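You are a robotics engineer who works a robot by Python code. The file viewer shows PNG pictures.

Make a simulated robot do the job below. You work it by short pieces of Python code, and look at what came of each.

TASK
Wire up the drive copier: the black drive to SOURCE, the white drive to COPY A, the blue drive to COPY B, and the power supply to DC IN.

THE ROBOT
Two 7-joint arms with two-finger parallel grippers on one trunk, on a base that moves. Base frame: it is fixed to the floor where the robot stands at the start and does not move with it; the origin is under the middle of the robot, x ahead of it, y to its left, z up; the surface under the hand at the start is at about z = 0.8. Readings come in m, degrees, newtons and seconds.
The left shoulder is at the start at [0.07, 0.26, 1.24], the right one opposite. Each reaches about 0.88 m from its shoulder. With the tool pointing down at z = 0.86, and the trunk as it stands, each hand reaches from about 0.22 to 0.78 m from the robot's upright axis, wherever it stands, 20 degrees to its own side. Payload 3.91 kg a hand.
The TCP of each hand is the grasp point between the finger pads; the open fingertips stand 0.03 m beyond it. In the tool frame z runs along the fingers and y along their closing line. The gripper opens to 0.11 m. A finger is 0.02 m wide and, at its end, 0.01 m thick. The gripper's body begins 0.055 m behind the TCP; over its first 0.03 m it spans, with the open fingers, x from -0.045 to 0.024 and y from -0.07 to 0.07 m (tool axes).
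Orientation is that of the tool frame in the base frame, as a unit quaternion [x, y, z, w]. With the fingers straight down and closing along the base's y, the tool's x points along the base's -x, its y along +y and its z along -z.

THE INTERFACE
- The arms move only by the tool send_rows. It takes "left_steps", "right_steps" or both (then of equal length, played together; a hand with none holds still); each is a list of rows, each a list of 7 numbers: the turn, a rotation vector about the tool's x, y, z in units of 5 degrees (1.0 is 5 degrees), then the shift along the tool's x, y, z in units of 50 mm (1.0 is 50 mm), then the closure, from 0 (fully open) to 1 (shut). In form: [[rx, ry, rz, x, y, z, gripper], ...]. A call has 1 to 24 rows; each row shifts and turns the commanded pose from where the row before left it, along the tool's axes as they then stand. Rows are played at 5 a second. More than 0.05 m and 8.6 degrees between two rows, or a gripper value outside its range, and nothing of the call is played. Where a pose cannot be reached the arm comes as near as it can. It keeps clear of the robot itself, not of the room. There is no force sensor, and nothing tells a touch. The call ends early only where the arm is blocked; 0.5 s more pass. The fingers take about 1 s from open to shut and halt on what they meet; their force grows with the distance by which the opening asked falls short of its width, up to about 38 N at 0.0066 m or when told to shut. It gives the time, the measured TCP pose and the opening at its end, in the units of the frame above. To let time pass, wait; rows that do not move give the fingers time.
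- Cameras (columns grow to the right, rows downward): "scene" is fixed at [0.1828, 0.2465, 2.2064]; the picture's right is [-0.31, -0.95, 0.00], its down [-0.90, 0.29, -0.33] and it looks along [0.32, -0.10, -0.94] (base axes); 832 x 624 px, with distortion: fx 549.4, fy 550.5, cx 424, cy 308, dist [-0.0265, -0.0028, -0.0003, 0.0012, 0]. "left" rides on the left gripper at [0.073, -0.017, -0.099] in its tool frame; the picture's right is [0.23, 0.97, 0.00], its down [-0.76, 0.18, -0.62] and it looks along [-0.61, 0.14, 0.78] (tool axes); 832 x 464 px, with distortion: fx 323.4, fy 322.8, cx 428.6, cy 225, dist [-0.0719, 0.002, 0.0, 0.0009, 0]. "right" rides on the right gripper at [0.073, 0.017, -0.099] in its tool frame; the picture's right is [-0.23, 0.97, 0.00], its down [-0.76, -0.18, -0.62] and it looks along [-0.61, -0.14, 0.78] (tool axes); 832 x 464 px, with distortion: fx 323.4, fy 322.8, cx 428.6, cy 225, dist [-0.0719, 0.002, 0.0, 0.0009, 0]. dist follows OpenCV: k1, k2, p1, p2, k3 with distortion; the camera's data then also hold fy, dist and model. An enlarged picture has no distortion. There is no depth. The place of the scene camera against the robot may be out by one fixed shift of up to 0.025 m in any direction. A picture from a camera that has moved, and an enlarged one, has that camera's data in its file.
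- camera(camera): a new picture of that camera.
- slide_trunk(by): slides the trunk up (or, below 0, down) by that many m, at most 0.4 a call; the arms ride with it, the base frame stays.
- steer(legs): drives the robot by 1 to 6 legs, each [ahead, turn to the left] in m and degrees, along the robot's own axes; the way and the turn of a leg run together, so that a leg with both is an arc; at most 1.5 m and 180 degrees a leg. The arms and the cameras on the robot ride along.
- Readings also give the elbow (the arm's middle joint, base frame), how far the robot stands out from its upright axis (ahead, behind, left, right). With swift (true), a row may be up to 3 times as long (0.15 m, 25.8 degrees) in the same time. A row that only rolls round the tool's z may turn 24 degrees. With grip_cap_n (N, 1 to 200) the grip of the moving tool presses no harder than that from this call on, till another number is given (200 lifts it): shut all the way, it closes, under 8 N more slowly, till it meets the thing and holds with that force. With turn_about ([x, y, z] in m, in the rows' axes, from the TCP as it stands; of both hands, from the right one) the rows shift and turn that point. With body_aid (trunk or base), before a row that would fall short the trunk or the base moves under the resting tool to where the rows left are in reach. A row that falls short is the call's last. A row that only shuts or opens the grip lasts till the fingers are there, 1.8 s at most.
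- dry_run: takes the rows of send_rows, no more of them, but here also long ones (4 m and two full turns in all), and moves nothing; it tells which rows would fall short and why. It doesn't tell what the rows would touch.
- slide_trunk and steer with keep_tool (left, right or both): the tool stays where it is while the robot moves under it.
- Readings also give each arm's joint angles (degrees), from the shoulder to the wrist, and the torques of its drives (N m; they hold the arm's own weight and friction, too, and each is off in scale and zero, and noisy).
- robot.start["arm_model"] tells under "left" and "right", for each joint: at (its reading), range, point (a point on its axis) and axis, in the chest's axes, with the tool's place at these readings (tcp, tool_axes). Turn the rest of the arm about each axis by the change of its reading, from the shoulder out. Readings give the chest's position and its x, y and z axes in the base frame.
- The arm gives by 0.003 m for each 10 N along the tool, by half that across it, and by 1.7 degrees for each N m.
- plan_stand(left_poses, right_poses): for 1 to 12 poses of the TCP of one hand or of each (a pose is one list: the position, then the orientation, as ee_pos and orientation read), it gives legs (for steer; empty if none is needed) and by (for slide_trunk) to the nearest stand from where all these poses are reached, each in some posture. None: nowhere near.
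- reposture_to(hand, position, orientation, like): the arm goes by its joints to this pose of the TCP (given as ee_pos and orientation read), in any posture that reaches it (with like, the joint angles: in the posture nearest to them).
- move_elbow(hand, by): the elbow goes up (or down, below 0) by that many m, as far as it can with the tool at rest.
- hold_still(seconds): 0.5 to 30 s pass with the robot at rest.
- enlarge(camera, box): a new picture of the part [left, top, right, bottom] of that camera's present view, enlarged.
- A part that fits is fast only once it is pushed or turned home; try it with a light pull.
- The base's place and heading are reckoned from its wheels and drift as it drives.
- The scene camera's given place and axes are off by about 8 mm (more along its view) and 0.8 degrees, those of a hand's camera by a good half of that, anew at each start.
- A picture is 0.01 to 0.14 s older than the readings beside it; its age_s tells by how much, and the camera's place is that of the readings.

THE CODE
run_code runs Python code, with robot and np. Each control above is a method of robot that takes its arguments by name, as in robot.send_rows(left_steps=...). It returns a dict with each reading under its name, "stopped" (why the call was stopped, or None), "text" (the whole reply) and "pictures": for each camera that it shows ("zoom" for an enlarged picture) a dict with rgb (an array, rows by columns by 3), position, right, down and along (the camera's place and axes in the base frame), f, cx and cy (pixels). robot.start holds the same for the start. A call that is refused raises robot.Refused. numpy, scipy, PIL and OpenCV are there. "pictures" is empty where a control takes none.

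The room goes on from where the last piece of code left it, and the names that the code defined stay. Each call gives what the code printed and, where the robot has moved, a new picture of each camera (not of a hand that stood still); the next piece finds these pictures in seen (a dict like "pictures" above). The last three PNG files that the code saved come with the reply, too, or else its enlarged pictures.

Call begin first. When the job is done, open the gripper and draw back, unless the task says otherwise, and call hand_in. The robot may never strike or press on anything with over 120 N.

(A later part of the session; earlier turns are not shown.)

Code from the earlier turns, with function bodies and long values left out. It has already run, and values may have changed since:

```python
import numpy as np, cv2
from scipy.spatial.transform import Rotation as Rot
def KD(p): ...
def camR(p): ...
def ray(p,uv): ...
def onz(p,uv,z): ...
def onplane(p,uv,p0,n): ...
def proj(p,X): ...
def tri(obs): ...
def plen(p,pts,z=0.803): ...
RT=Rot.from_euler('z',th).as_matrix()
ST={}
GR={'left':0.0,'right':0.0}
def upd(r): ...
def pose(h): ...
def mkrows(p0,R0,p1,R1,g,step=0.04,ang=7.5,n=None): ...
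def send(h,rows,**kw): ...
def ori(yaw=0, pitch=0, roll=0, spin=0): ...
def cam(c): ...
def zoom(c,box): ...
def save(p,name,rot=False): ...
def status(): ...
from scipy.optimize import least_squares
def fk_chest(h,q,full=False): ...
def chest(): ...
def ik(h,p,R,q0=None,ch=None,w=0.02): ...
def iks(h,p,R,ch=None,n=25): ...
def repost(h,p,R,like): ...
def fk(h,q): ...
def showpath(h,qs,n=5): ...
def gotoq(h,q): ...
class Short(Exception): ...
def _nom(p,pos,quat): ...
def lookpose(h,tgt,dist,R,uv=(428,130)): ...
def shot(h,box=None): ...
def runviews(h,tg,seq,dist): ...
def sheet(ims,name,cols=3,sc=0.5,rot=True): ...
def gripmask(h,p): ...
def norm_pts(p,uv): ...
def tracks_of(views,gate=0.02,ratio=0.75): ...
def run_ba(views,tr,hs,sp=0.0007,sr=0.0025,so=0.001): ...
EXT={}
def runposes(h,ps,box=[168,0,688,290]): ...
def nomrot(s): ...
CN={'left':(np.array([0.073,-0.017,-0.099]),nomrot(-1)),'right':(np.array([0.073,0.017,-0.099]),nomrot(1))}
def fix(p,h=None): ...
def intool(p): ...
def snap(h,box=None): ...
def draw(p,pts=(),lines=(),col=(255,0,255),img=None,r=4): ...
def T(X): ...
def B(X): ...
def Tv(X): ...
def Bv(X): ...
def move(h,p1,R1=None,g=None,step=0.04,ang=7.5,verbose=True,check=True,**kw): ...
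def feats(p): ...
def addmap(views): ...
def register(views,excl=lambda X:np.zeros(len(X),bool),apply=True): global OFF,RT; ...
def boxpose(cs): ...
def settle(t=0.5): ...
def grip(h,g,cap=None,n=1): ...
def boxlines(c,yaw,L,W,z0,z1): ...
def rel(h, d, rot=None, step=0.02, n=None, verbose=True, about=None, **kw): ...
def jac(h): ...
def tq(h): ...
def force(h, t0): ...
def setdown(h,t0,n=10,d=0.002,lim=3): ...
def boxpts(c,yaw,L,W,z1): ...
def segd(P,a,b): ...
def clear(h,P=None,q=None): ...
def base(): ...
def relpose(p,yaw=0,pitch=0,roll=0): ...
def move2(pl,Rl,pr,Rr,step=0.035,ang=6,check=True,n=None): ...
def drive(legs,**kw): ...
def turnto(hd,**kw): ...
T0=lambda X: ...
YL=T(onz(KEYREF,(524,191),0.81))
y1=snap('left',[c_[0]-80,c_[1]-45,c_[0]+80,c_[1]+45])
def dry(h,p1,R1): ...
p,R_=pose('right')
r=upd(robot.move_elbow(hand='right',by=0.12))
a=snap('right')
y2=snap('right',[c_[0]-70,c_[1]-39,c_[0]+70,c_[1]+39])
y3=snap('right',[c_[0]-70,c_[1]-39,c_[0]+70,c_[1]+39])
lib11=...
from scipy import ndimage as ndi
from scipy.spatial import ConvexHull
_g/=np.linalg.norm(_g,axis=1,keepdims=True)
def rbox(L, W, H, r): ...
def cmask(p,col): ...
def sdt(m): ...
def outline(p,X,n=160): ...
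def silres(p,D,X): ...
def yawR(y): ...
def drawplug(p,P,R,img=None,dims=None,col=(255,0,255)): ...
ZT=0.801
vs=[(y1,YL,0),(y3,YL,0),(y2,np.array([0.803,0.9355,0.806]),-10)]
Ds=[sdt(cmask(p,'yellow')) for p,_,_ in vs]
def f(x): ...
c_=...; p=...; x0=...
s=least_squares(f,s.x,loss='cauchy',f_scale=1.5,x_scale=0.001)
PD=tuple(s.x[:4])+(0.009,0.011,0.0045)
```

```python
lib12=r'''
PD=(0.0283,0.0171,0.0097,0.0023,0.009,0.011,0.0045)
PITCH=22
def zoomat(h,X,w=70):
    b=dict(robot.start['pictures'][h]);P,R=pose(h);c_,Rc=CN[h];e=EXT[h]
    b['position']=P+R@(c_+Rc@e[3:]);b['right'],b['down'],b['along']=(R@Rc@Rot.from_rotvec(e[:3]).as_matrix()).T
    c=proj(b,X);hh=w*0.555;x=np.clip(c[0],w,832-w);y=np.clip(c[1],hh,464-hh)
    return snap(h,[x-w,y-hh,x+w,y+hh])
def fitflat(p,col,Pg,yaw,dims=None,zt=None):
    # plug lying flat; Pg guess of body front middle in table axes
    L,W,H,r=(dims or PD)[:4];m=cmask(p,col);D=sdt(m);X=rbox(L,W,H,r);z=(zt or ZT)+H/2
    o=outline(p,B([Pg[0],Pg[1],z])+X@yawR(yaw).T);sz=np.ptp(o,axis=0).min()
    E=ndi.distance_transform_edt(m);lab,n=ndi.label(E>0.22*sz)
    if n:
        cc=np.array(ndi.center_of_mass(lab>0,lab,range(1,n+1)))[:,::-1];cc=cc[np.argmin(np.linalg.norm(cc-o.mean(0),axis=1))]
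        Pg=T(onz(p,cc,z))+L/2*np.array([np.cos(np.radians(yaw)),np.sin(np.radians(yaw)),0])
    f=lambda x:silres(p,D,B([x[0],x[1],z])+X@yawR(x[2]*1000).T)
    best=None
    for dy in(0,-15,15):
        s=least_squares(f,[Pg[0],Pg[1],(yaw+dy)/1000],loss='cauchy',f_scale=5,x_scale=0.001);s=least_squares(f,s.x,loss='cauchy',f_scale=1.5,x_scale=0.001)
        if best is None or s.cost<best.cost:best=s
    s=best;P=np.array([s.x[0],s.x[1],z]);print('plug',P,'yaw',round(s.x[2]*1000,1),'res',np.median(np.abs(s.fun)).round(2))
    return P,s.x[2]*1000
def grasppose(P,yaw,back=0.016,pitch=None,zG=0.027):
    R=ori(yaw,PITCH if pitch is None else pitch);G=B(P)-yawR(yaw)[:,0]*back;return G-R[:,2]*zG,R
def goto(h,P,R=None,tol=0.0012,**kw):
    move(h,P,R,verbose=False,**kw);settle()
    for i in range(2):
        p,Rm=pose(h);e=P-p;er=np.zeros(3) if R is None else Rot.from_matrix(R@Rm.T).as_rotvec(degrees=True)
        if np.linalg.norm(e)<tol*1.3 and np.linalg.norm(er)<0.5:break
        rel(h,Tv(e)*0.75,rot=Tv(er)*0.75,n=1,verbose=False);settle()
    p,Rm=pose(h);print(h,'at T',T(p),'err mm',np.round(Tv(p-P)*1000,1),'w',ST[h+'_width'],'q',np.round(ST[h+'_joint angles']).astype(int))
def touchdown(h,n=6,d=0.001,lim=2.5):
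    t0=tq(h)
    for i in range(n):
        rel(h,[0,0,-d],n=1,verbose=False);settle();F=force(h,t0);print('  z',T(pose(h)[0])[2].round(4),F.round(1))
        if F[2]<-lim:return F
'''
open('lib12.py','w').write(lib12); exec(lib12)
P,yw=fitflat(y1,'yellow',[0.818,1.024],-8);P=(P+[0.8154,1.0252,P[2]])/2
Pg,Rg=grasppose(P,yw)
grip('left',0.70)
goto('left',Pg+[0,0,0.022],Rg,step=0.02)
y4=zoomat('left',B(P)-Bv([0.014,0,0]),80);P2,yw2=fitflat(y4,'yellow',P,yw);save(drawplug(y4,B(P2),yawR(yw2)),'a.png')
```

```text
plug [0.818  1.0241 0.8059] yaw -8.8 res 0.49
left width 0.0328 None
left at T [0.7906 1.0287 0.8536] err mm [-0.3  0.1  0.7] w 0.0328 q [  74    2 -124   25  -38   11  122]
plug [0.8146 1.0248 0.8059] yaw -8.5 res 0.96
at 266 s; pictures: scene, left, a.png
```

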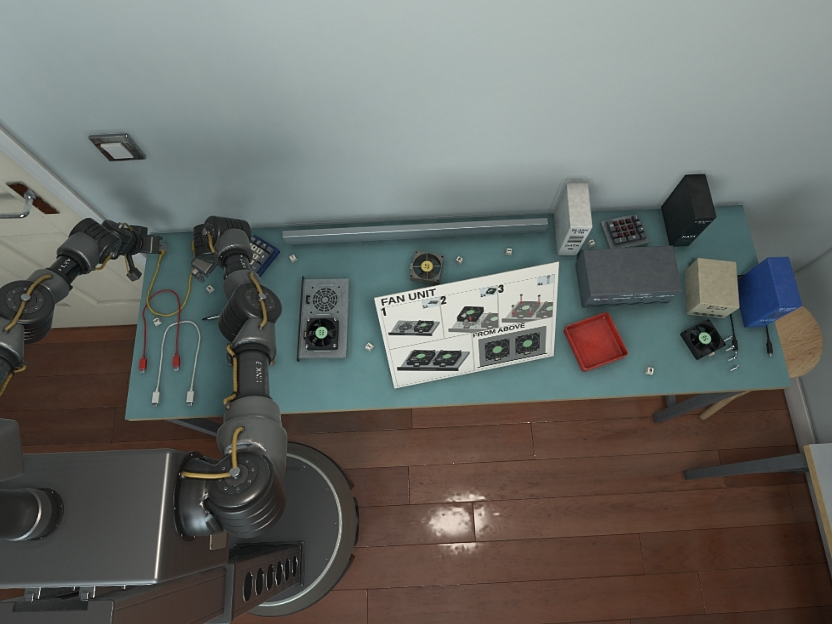

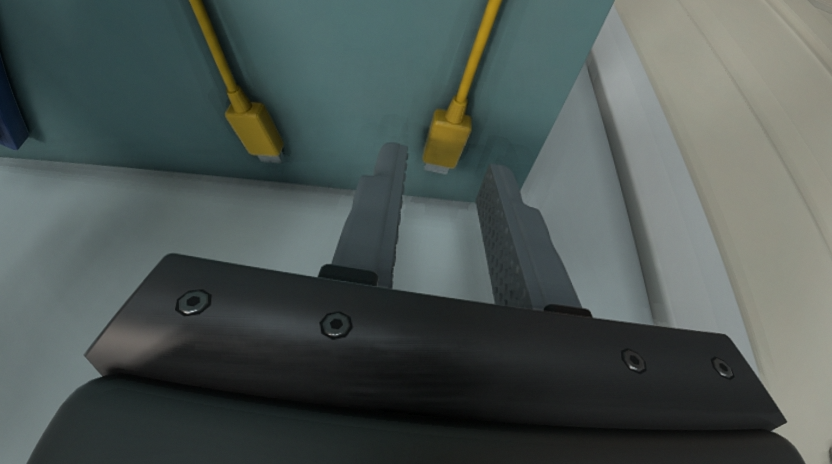

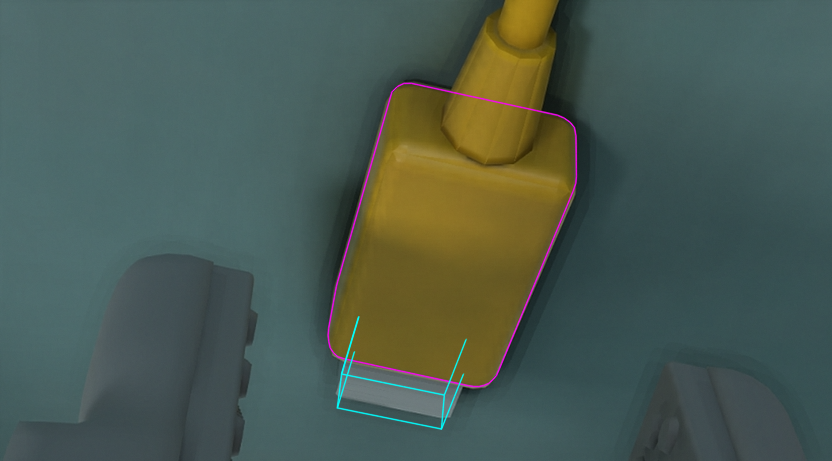

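```python
move('right',B([0.69,0.83,0.90]),ori(55,22))
upd(robot.slide_trunk(by=-0.05,keep_tool='both'))
P=(P+P2)/2;Pg,Rg=grasppose(P,yw)
goto('left',Pg+[0,0,0.003],Rg,step=0.01)
F=touchdown('left',7);print(F,T(Pg))
y5=zoomat('right',B(P)-Bv([0.014,0,0]),70);save(y5,'a.png',True)
y4=zoomat('left',B(P)-Bv([0.014,0,0]),80);save(y4,'b.png')
```

```text
right at T [0.6885 0.8287 0.9005] err mm [-1.5 -1.3  0.5] deg [ 0.  -0.1 -0.2] w 0.1079 q [ 58   1 -51  49 -67 -38  54]
left at T [0.7893 1.0295 0.8342] err mm [-0.6  0.8  0.3] w 0.0328 q [  79    6 -122   37  -41    6  125]
  z 0.8324 [ 0.8 -0.5 -0.9]
  z 0.8319 [ 0.  -0.8 -1.4]
  z 0.8317 [-0.9  0.1 -0.2]
  z 0.8317 [ 1.4 -0.4 -3.5]
[ 1.4386 -0.3701 -3.5131] [0.7898 1.0287 0.8309]
at 274 s; pictures: scene, right, left, a.png, b.png
```

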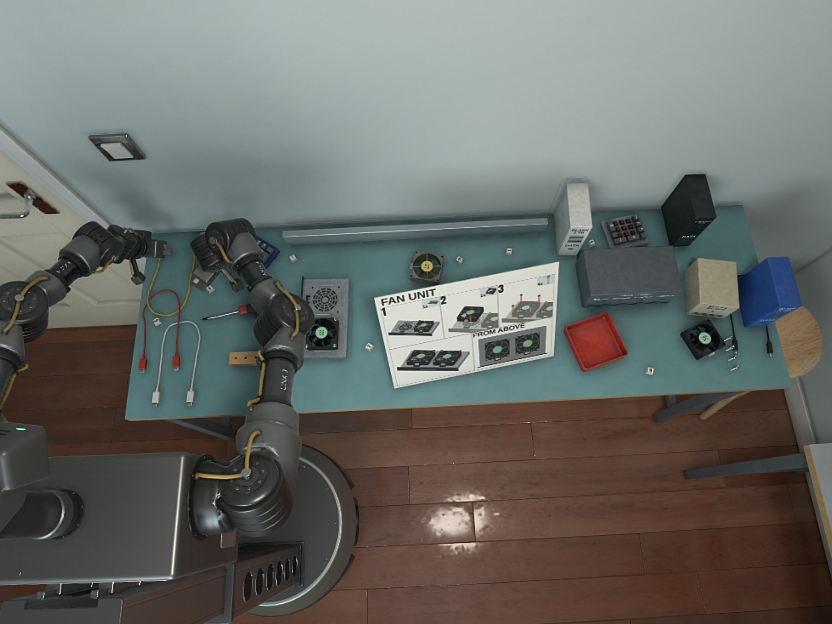

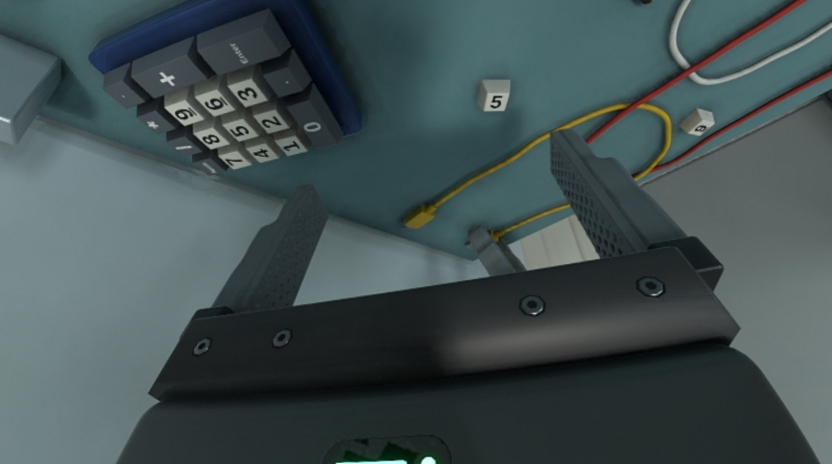

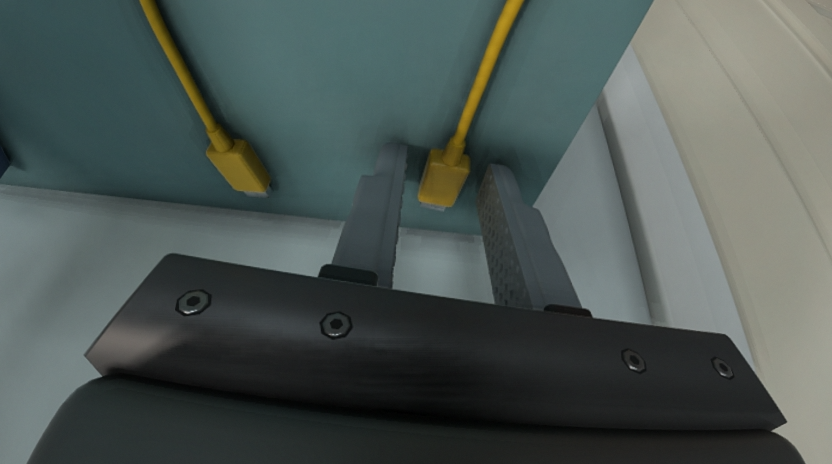

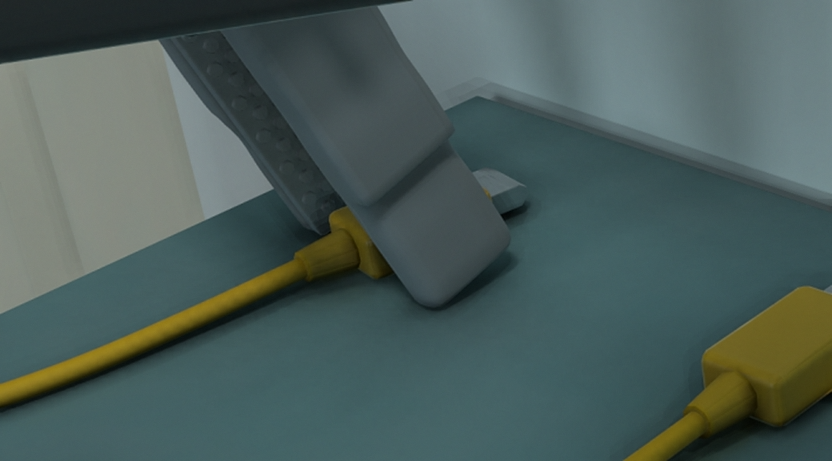

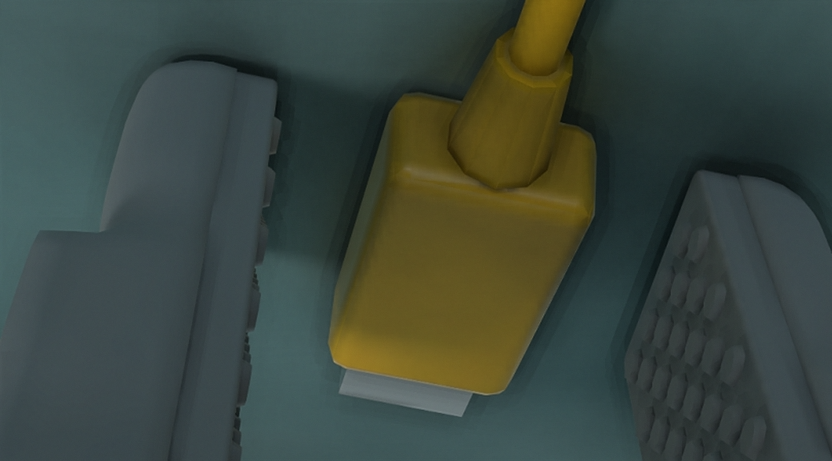

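```python
ZT=0.802
rel('left',[0,0,0.0022],n=1);settle()
grip('left',0.80);grip('left',1.0);settle()
g0=snap('left',[370,130,510,208]);
rel('left',[-0.005,0,0.03],n=3);settle()
g1=snap('left',[370,140,510,218]);save(g1,'a.png')
y5=zoomat('right',pose('left')[0]+pose('left')[1][:,2]*0.027,70);save(y5,'b.png',True)
```

```text
left at T [0.7898 1.0295 0.8319] moved mm [0.2 0.1 0.2] w 0.0333
left width 0.0221 None
left width 0.0156 None
left at T [0.7835 1.0286 0.8628] moved mm [-4.6 -1.  28.9] w 0.0156
at 278 s; pictures: scene, left, a.png, b.png
```

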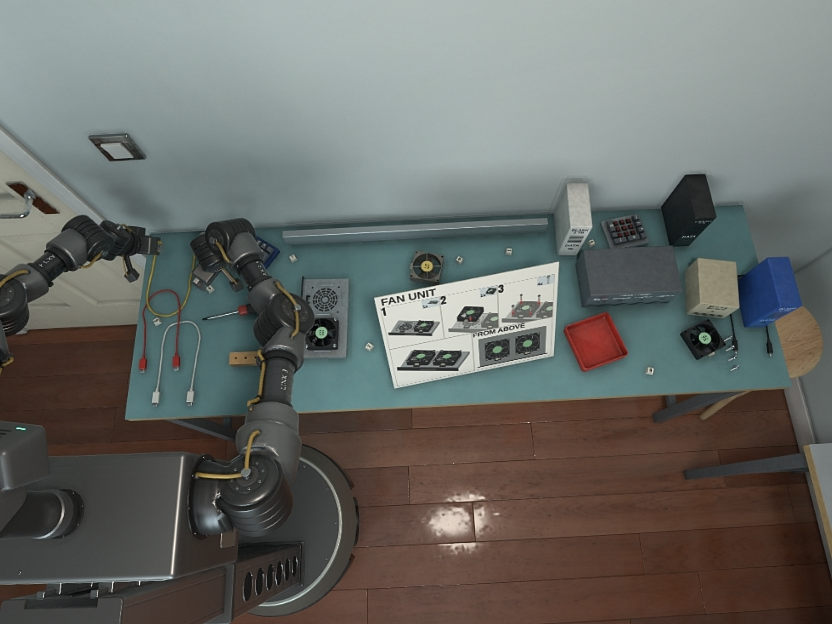

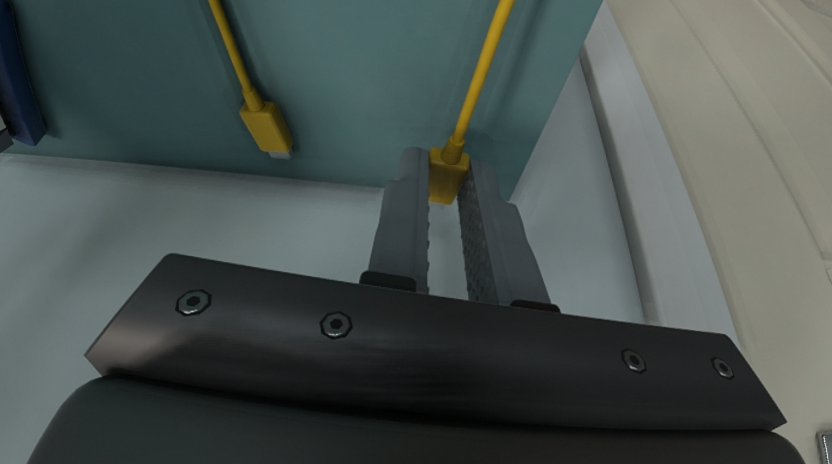

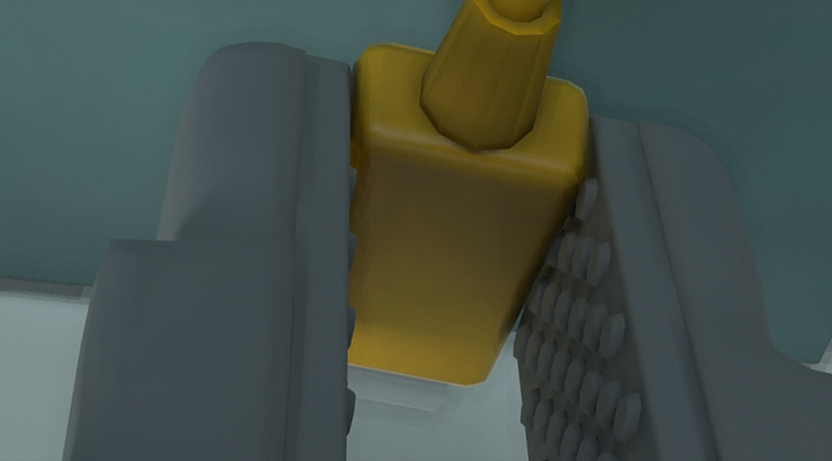

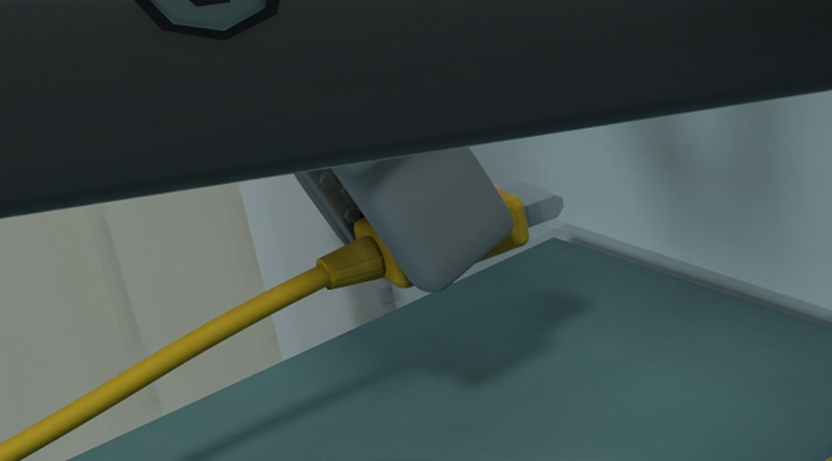

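```python
move('right',B([0.60,0.80,0.95]),ori(70,12))
move('left',B([0.76,1.025,0.93]),ori(-8,22),step=0.015)
move('left',B([0.74,1.02,0.99]),ori(-8,22),step=0.015);settle()
save(snap('right',[200,0,720,290]),'a.png',True)
```

```text
right at T [0.5983 0.801  0.9498] err mm [-1.7  1.  -0.2] deg [-0.1 -0.3  0.3] w 0.1079 q [ 77  11 -79  82 -84 -14  87]
left at T [0.7609 1.0247 0.9293] err mm [ 0.9 -0.3 -0.7] deg [0.  0.3 0.3] w 0.0156 q [  89   15 -115   62  -51   -4  133]
left at T [0.7397 1.02   0.9902] err mm [-0.3  0.   0.2] deg [-0.   0.3 -0.3] w 0.0156 q [  95   19 -111   74  -58   -6  138]
at 283 s; pictures: scene, right, left, a.png
```

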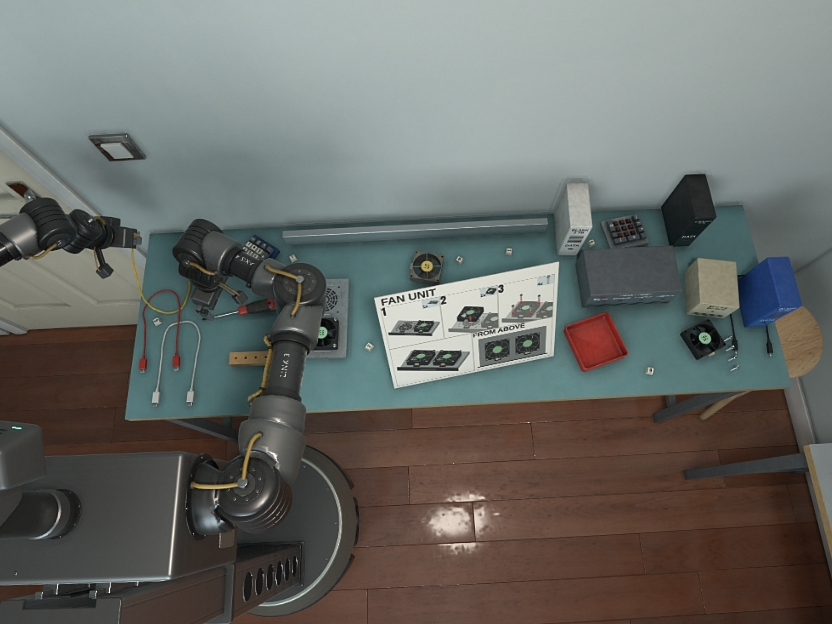

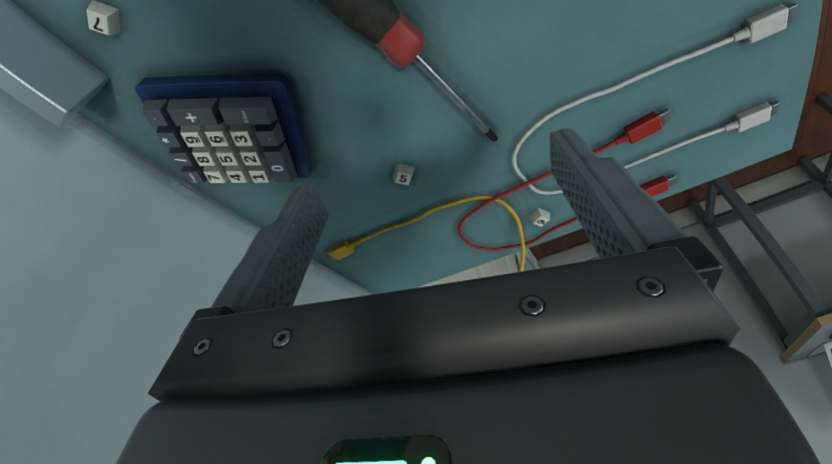

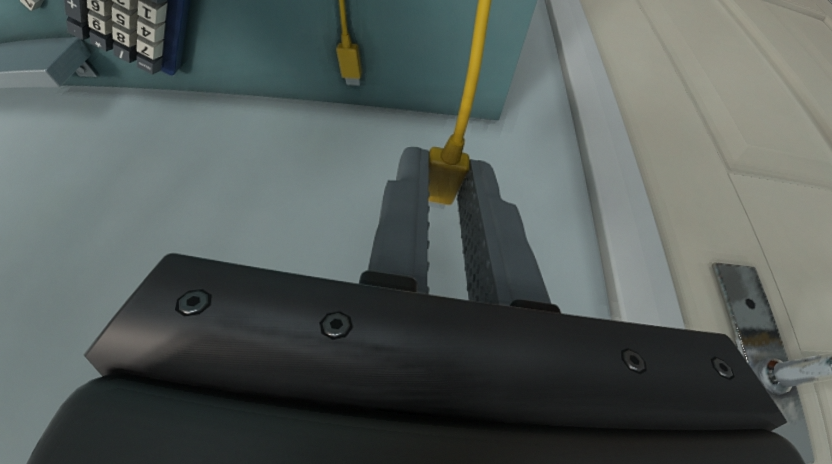

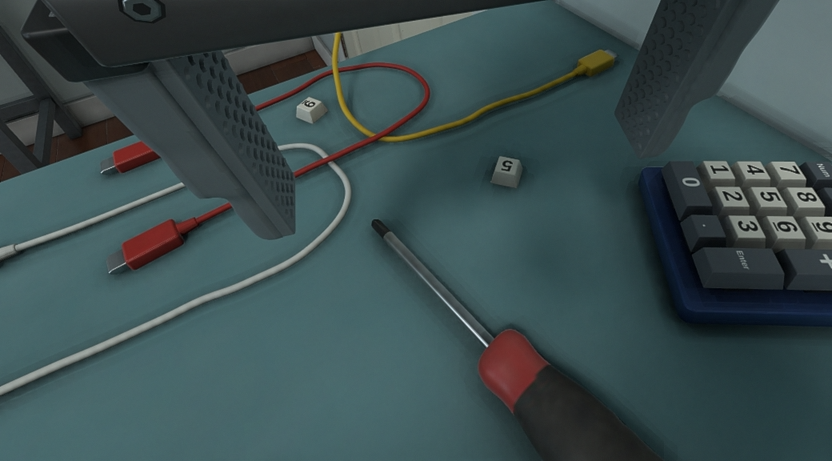

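```python
move('right',B([0.60,0.77,0.95]),ori(70,15))
upd(robot.slide_trunk(by=0.10,keep_tool='both'))
move('left',B([0.68,0.97,1.06]),ori(-20,25),step=0.012)
move('left',B([0.62,0.94,1.11]),ori(-25,25),step=0.012);settle()
save(snap('right',[200,0,720,290]),'a.png',True)
```

```text
right at T [0.6018 0.7699 0.9514] err mm [ 1.8 -0.1  1.4] deg [-0.4  0.2  0.1] w 0.1079 q [ 79  18 -84  88 -78 -10  86]
left at T [0.6808 0.9707 1.0599] err mm [ 0.8  0.7 -0.1] deg [0.3 0.4 0.2] w 0.0156 q [  94   20 -112   90  -53  -15  138]
left at T [0.6194 0.9385 1.1107] err mm [-0.6 -1.5  0.7] deg [-0.  -0.4 -0.1] w 0.0156 q [  99   21 -108  106  -60  -17  148]
at 292 s; pictures: scene, right, left, a.png
```

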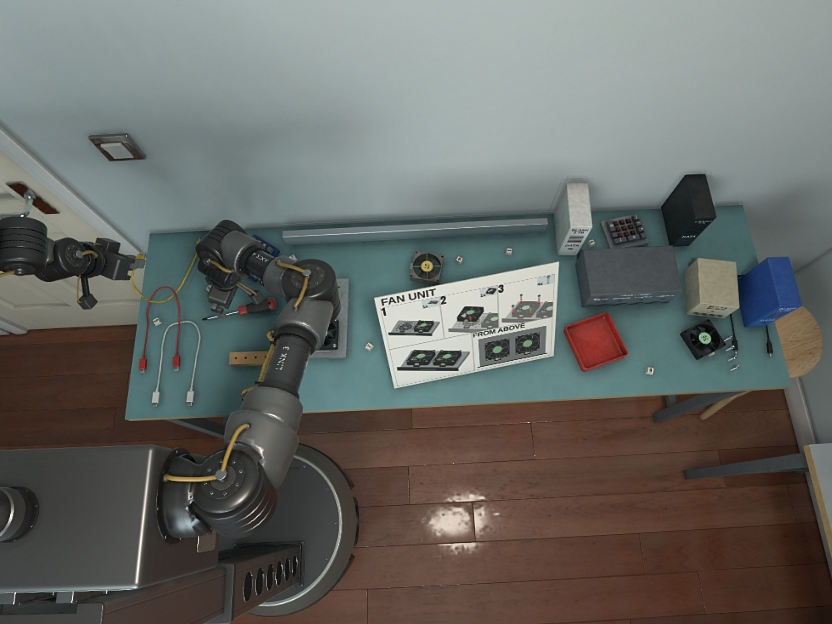

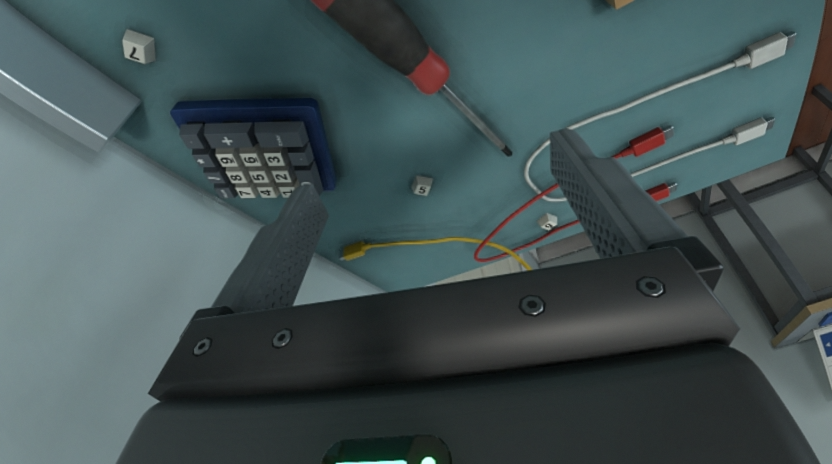

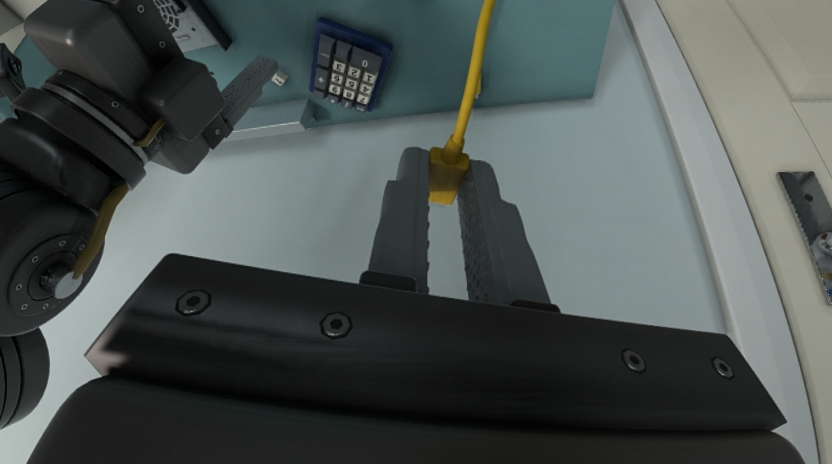

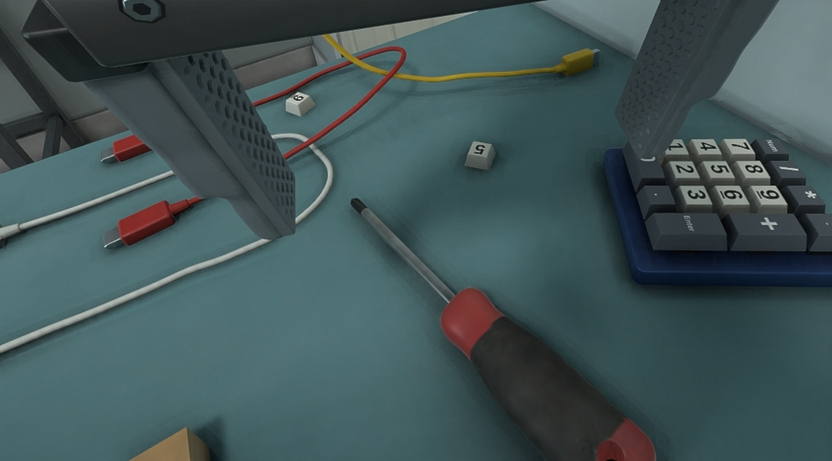

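```python
move('left',B([0.57,0.935,1.15]),ori(-30,25),step=0.01);settle()
i1=snap('right',[300,120,660,320])
move('right',B([0.62,0.77,0.96]),ori(70,15))
move('left',B([0.52,0.93,1.19]),ori(-35,25),step=0.01);settle()
i2=snap('right',[300,120,660,320]);sheet([i1,i2],'a.png',cols=1,sc=0.8)
```

```text
left at T [0.5706 0.9356 1.15  ] err mm [0.6 0.6 0. ] deg [-0.  -0.2  0.1] w 0.0156 q [ 104   22 -105  117  -65  -16  154]
right at T [0.6204 0.7694 0.9586] err mm [ 0.4 -0.6 -1.4] deg [0.2 0.1 0.2] w 0.1079 q [ 72  15 -88  74 -67 -12  74]
left at T [0.5191 0.9299 1.19  ] err mm [-0.9 -0.1  0. ] deg [ 0.   0.2 -0.1] w 0.0156 q [ 110   23 -102  128  -67  -12  160]
at 298 s; pictures: scene, right, left, a.png
```

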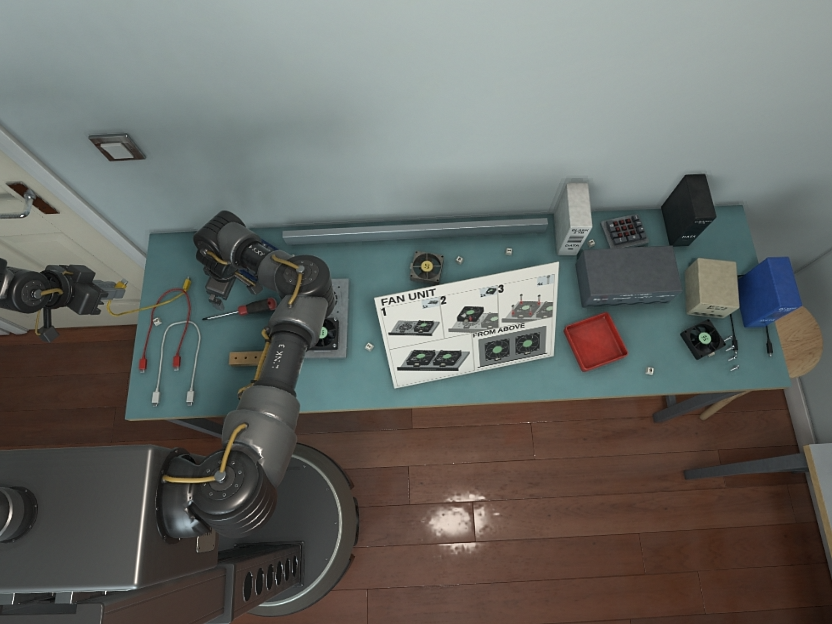

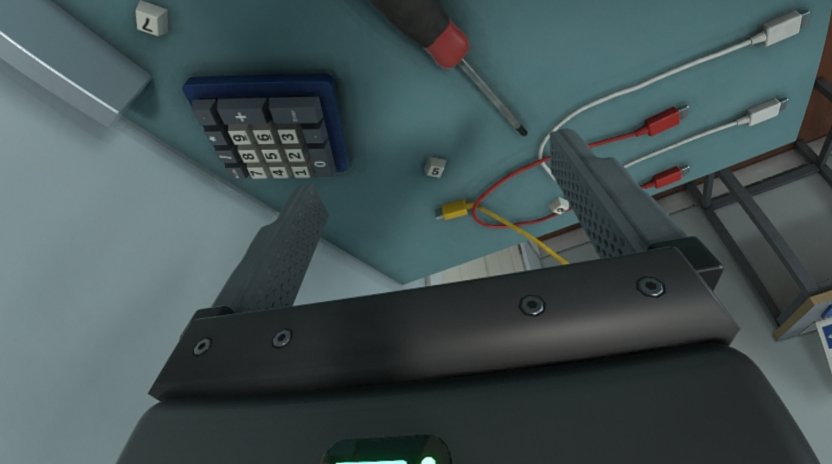

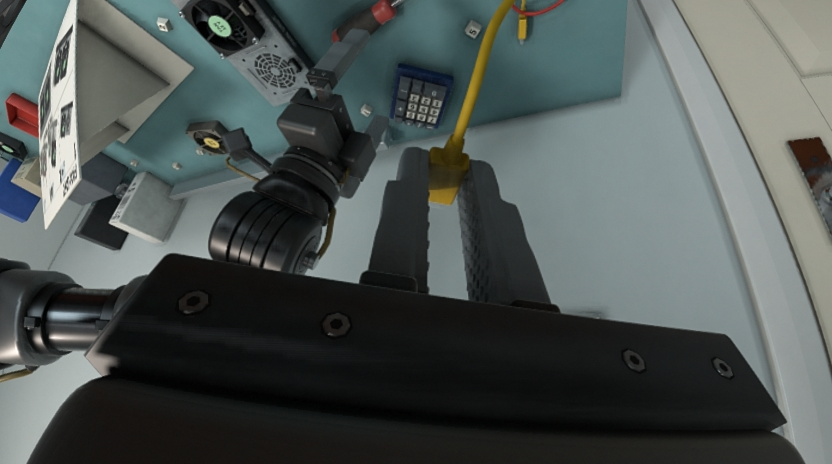

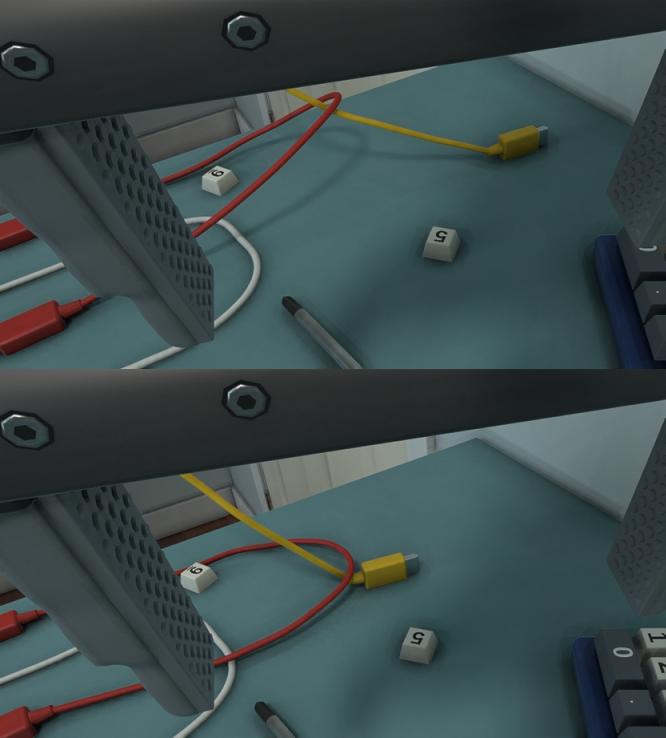

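```python
ims=[]
for i in range(4):
    rel('left',[-0.008,-0.002,0.012],n=3,verbose=False);settle()
    ims.append(snap('right',[400,140,620,262]))
sheet(ims,'a.png',cols=2,sc=0.7);status()
```

```text
left [0.4874 0.9219 1.2377] 0.0156 [116.9, 21.2, -98.0, 133.9, -68.9, -5.2, 169.7] elbow [0.4457 1.2118 1.5354]
right [0.6202 0.7693 0.9587] 0.1079 [71.4, 14.9, -88.2, 74.0, -66.9, -12.4, 73.4] elbow [0.4684 0.514  1.258 ]
[0.2602, 0.8001, -15.0] [0.2574, 0.8008, 1.3749] [-0.882, 0.058] [0.642, 0.284, 0.438, 0.397]
at 304 s; pictures: scene, left, a.png
```

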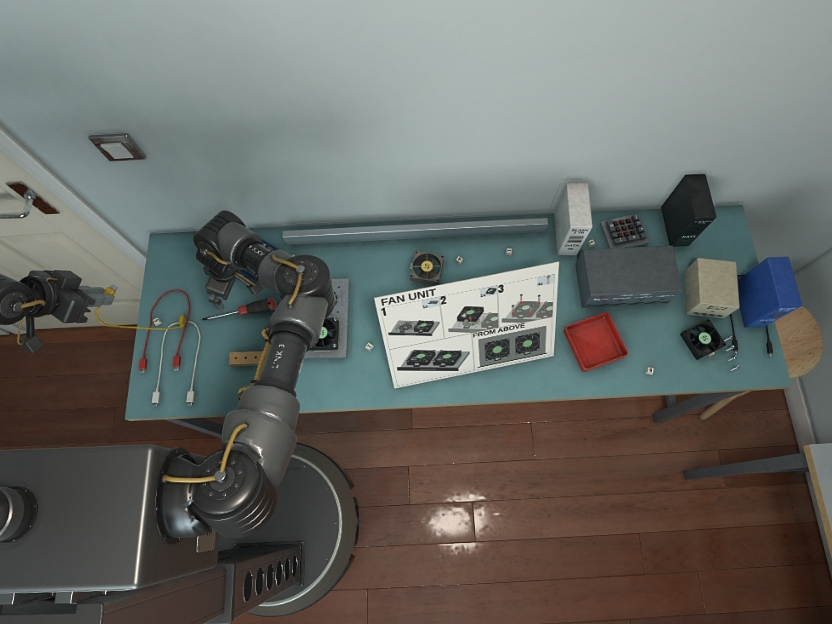

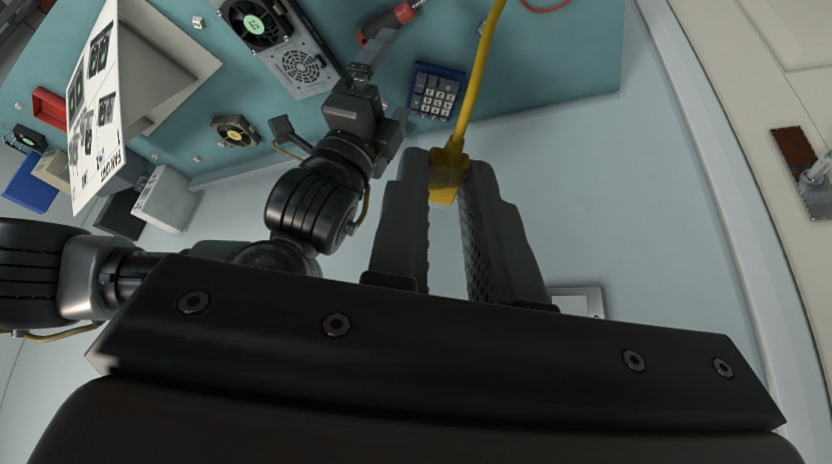

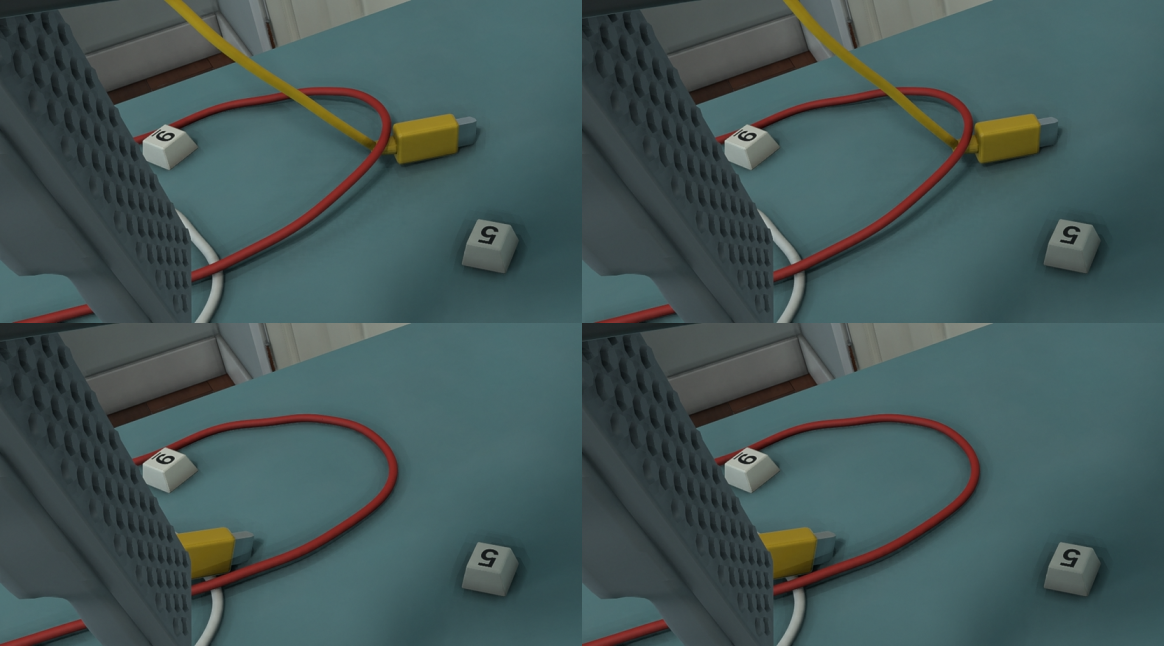

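```python
move('left',B([0.58,0.92,1.27]),ori(-45,28),step=0.012)
upd(robot.slide_trunk(by=0.05))
move('left',B([0.59,0.92,1.37]),ori(-45,30),step=0.012);settle(2);status()
```

```text
left at T [0.581  0.9197 1.271 ] err mm [ 1.  -0.3  1. ] deg [-0.2  0.2 -0. ] w 0.0156 q [115  26 -98 114 -64   2 137]
left at T [0.5898 0.9179 1.3707] err mm [-0.2 -2.1  0.7] deg [ 0.4 -0.4 -0. ] w 0.0156 q [119  26 -96 110 -65   7 136]
left [0.5896 0.9179 1.3705] 0.0156 [119.3, 25.8, -95.6, 110.1, -65.3, 6.5, 135.6] elbow [0.4291 1.2393 1.5924]
right [0.6201 0.7708 1.0099] 0.1079 [71.7, 15.0, -88.5, 74.7, -66.8, -12.3, 74.2] elbow [0.4704 0.5113 1.3044]
[0.2602, 0.8001, -15.0] [0.2568, 0.8005, 1.4215] [-0.932, 0.008] [0.642, 0.284, 0.46, 0.397]
at 312 s; pictures: scene, right, left
```

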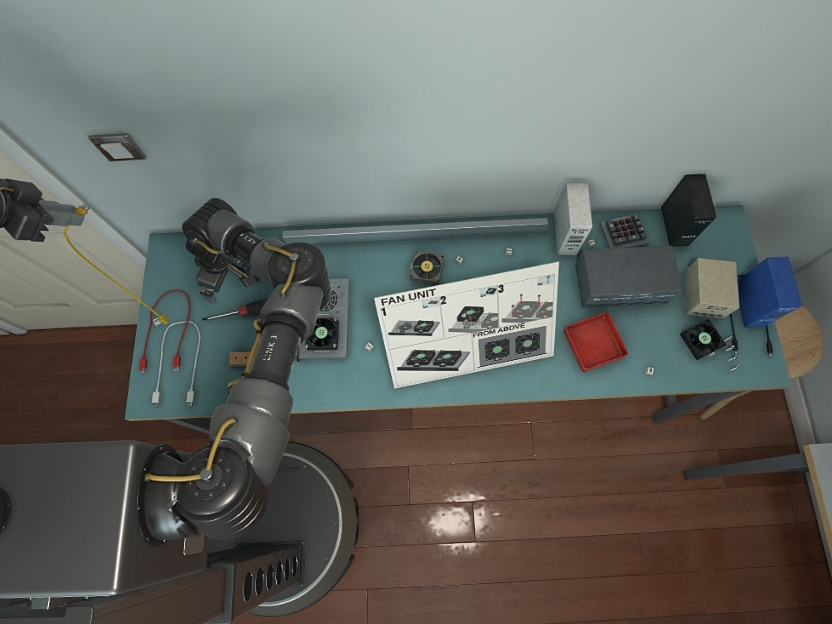

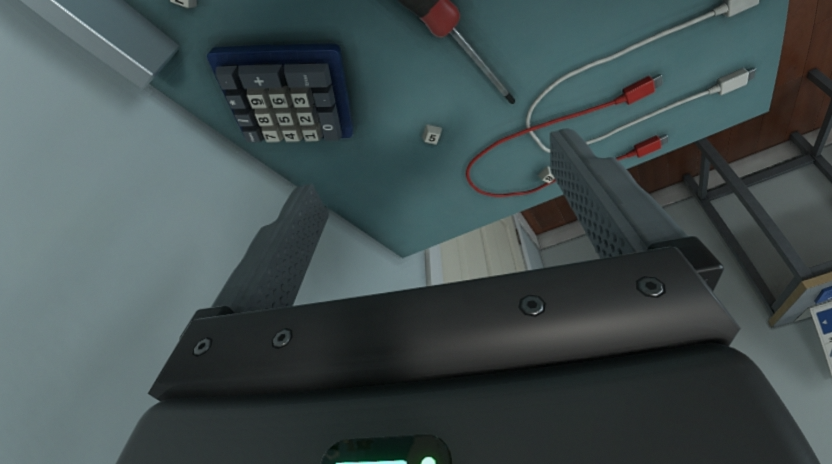

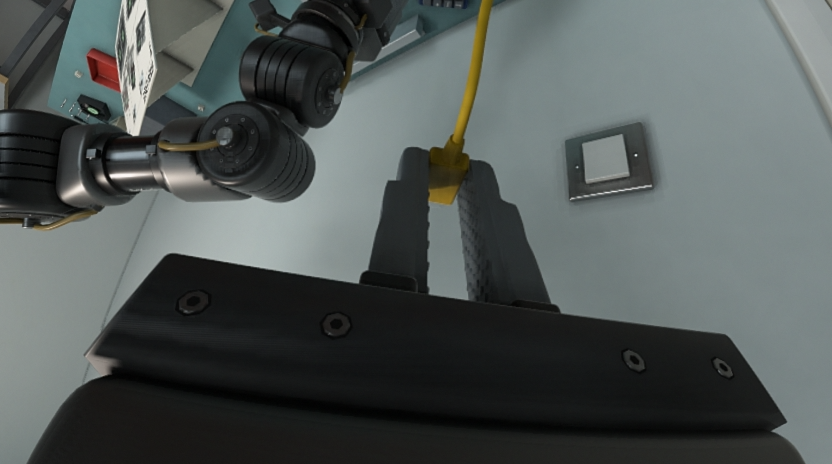

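```python
drive([[-0.12,0]])
hp=T(pose('left')[0])+[-0.035,0.035,-0.465];print(hp)
for yw_ in(20,35,50):
    R_=ori(yw_,68,0,180);P=B(hp)-R_[:,2]*0.02
    print(yw_,[(np.round(q).astype(int).tolist(),round(m),T(pts[3]).round(2)) for q,e,m,pts in iks('right',P,R_,None,8)[:2]])
move('right',B([0.42,0.78,0.98]),ori(50,35,0,-70))
move('right',B([0.35,0.87,0.95]),ori(40,68,0,-170));settle(1)
a=snap('right');print(proj(a,B(hp)));status()
```

```text
base [-0.072  0.846 -0.431] None
[0.4353 0.9559 0.9058]
20 [([31, -3, -104, 66, 54, -41, -136], 20, array([0.18, 0.63, 1.09]))]
35 [([34, 5, -102, 73, 38, -31, -133], 28, array([0.21, 0.58, 1.1 ])), ([-2, -15, -25, 77, -4, -15, 164], 8, array([0.01, 0.69, 1.06]))]
50 [([38, 10, -100, 75, 23, -18, -130], 33, array([0.23, 0.55, 1.12])), ([3, -14, -14, 74, -28, -20, 163], 9, array([0.04, 0.68, 1.06]))]
right at T [0.4201 0.7802 0.9802] err mm [0.1 0.2 0.2] deg [-0.2  0.   0.2] w 0.1079 q [  64   29 -101  105  -33  -36   21]
right at T [0.3494 0.8694 0.9517] err mm [-0.6 -0.6  1.7] deg [ 0.1 -0.1 -0.1] w 0.1079 q [  44   17 -124   98   56  -39 -127]
[414.7698 108.7284]
left [0.4686 0.9213 1.3711] 0.0156 [119.4, 25.8, -95.6, 110.1, -65.3, 6.6, 135.6] elbow [0.3102 1.2399 1.5909]
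right [0.3492 0.8697 0.9514] 0.1079 [43.7, 16.5, -124.0, 97.9, 56.6, -38.6, -127.0] elbow [0.2401 0.5012 1.142 ]
[0.1417, 0.8324, -14.8] [0.1398, 0.8313, 1.4206] [-0.931, 0.009] [0.576, 0.284, 0.46, 0.417]
at 325 s; pictures: scene, right, left
```

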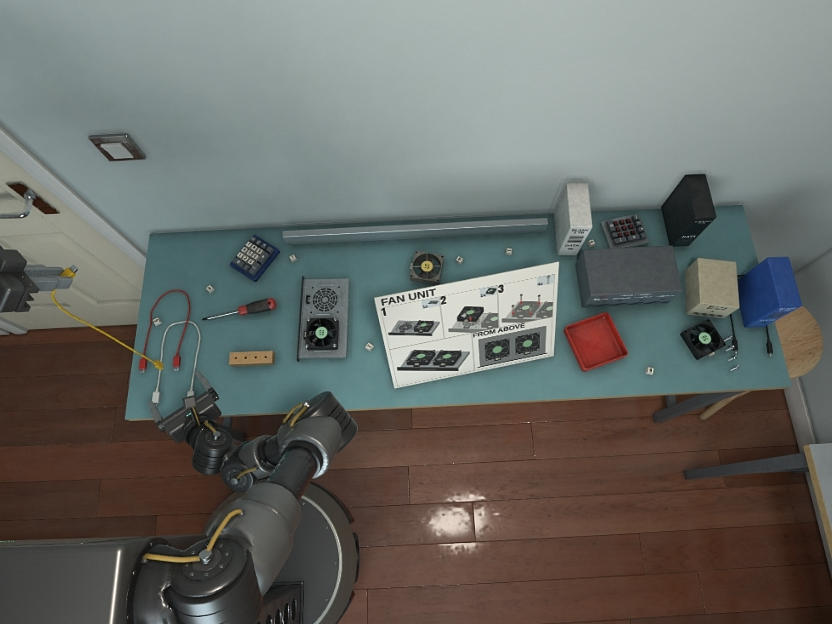

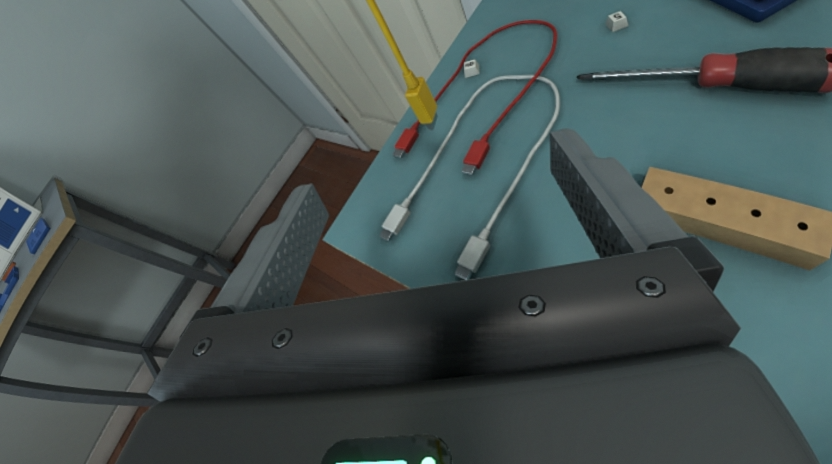

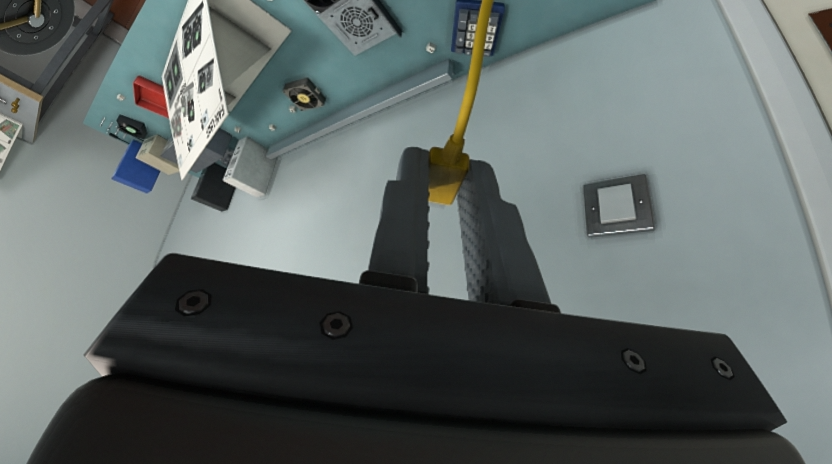

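```python
lib13=r'''
def blobc(p,col,near=None,frac=0.75):
    m=cmask(p,col);E=ndi.distance_transform_edt(m);lab,n=ndi.label(E>max(3,E.max()*(0.45 if near is not None else frac)))
    cc=np.array(ndi.center_of_mass(lab>0,lab,range(1,n+1)))[:,::-1]
    return cc[np.argmin(np.linalg.norm(cc-(near if near is not None else cc[0]),axis=1))]
def fit6(views,col,P0,R0s,prior=None,dims=None):
    X=rbox(*(dims or PD)[:4]);Ds=[sdt(cmask(p,col)) for p in views];best=[]
    for R0_ in R0s:
        def get(x):
            R=R0_@Rot.from_rotvec(x[3:6]*50).as_matrix();return P0+R0_[:,0]*-0.014+x[:3]+R[:,0]*0.014,R
        def f(x):
            P,R=get(x);o=[silres(p,D,P+X@R.T+(x[6+3*i-3:6+3*i] if i else 0))*1900/p['f'] for i,(p,D) in enumerate(zip(views,Ds))]
            return np.concatenate(o+[np.repeat(x[6:]/0.001*0.7,12)]+([prior(P,R)] if prior else []))
        s=least_squares(f,np.zeros(3+3*len(views)),loss='cauchy',f_scale=6,x_scale=0.001,max_nfev=60);s=least_squares(f,s.x,loss='cauchy',f_scale=1.5,x_scale=0.001,max_nfev=60)
        best.append((s.cost,*get(s.x),np.median(np.abs(s.fun)),s.x[6:]))
    best.sort(key=lambda b:b[0]);print('costs',[round(b[0]) for b in best],'res',best[0][3].round(2),'offs',(best[0][4]*1000).round(1))
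    return best[0][1],best[0][2]
def hangR(az):
    x=np.array([0,0,-1.0]);z=Bv([np.cos(np.radians(az)),np.sin(np.radians(az)),0]);return np.stack([x,np.cross(z,x),z],1)
'''
open('lib13.py','w').write(lib13); exec(lib13)
for i in range(5):
    h1=snap('right',[350,60,490,138]);print(blobc(h1,'yellow').round(1));settle(0.7)
```

```text
[423.3 240. ]
[422.8 240. ]
[422.5 240.2]
[422.6 240.2]
[422.6 240.1]
at 329 s; pictures: scene, 550_zoom.png, 552_zoom.png, 554_zoom.png
```

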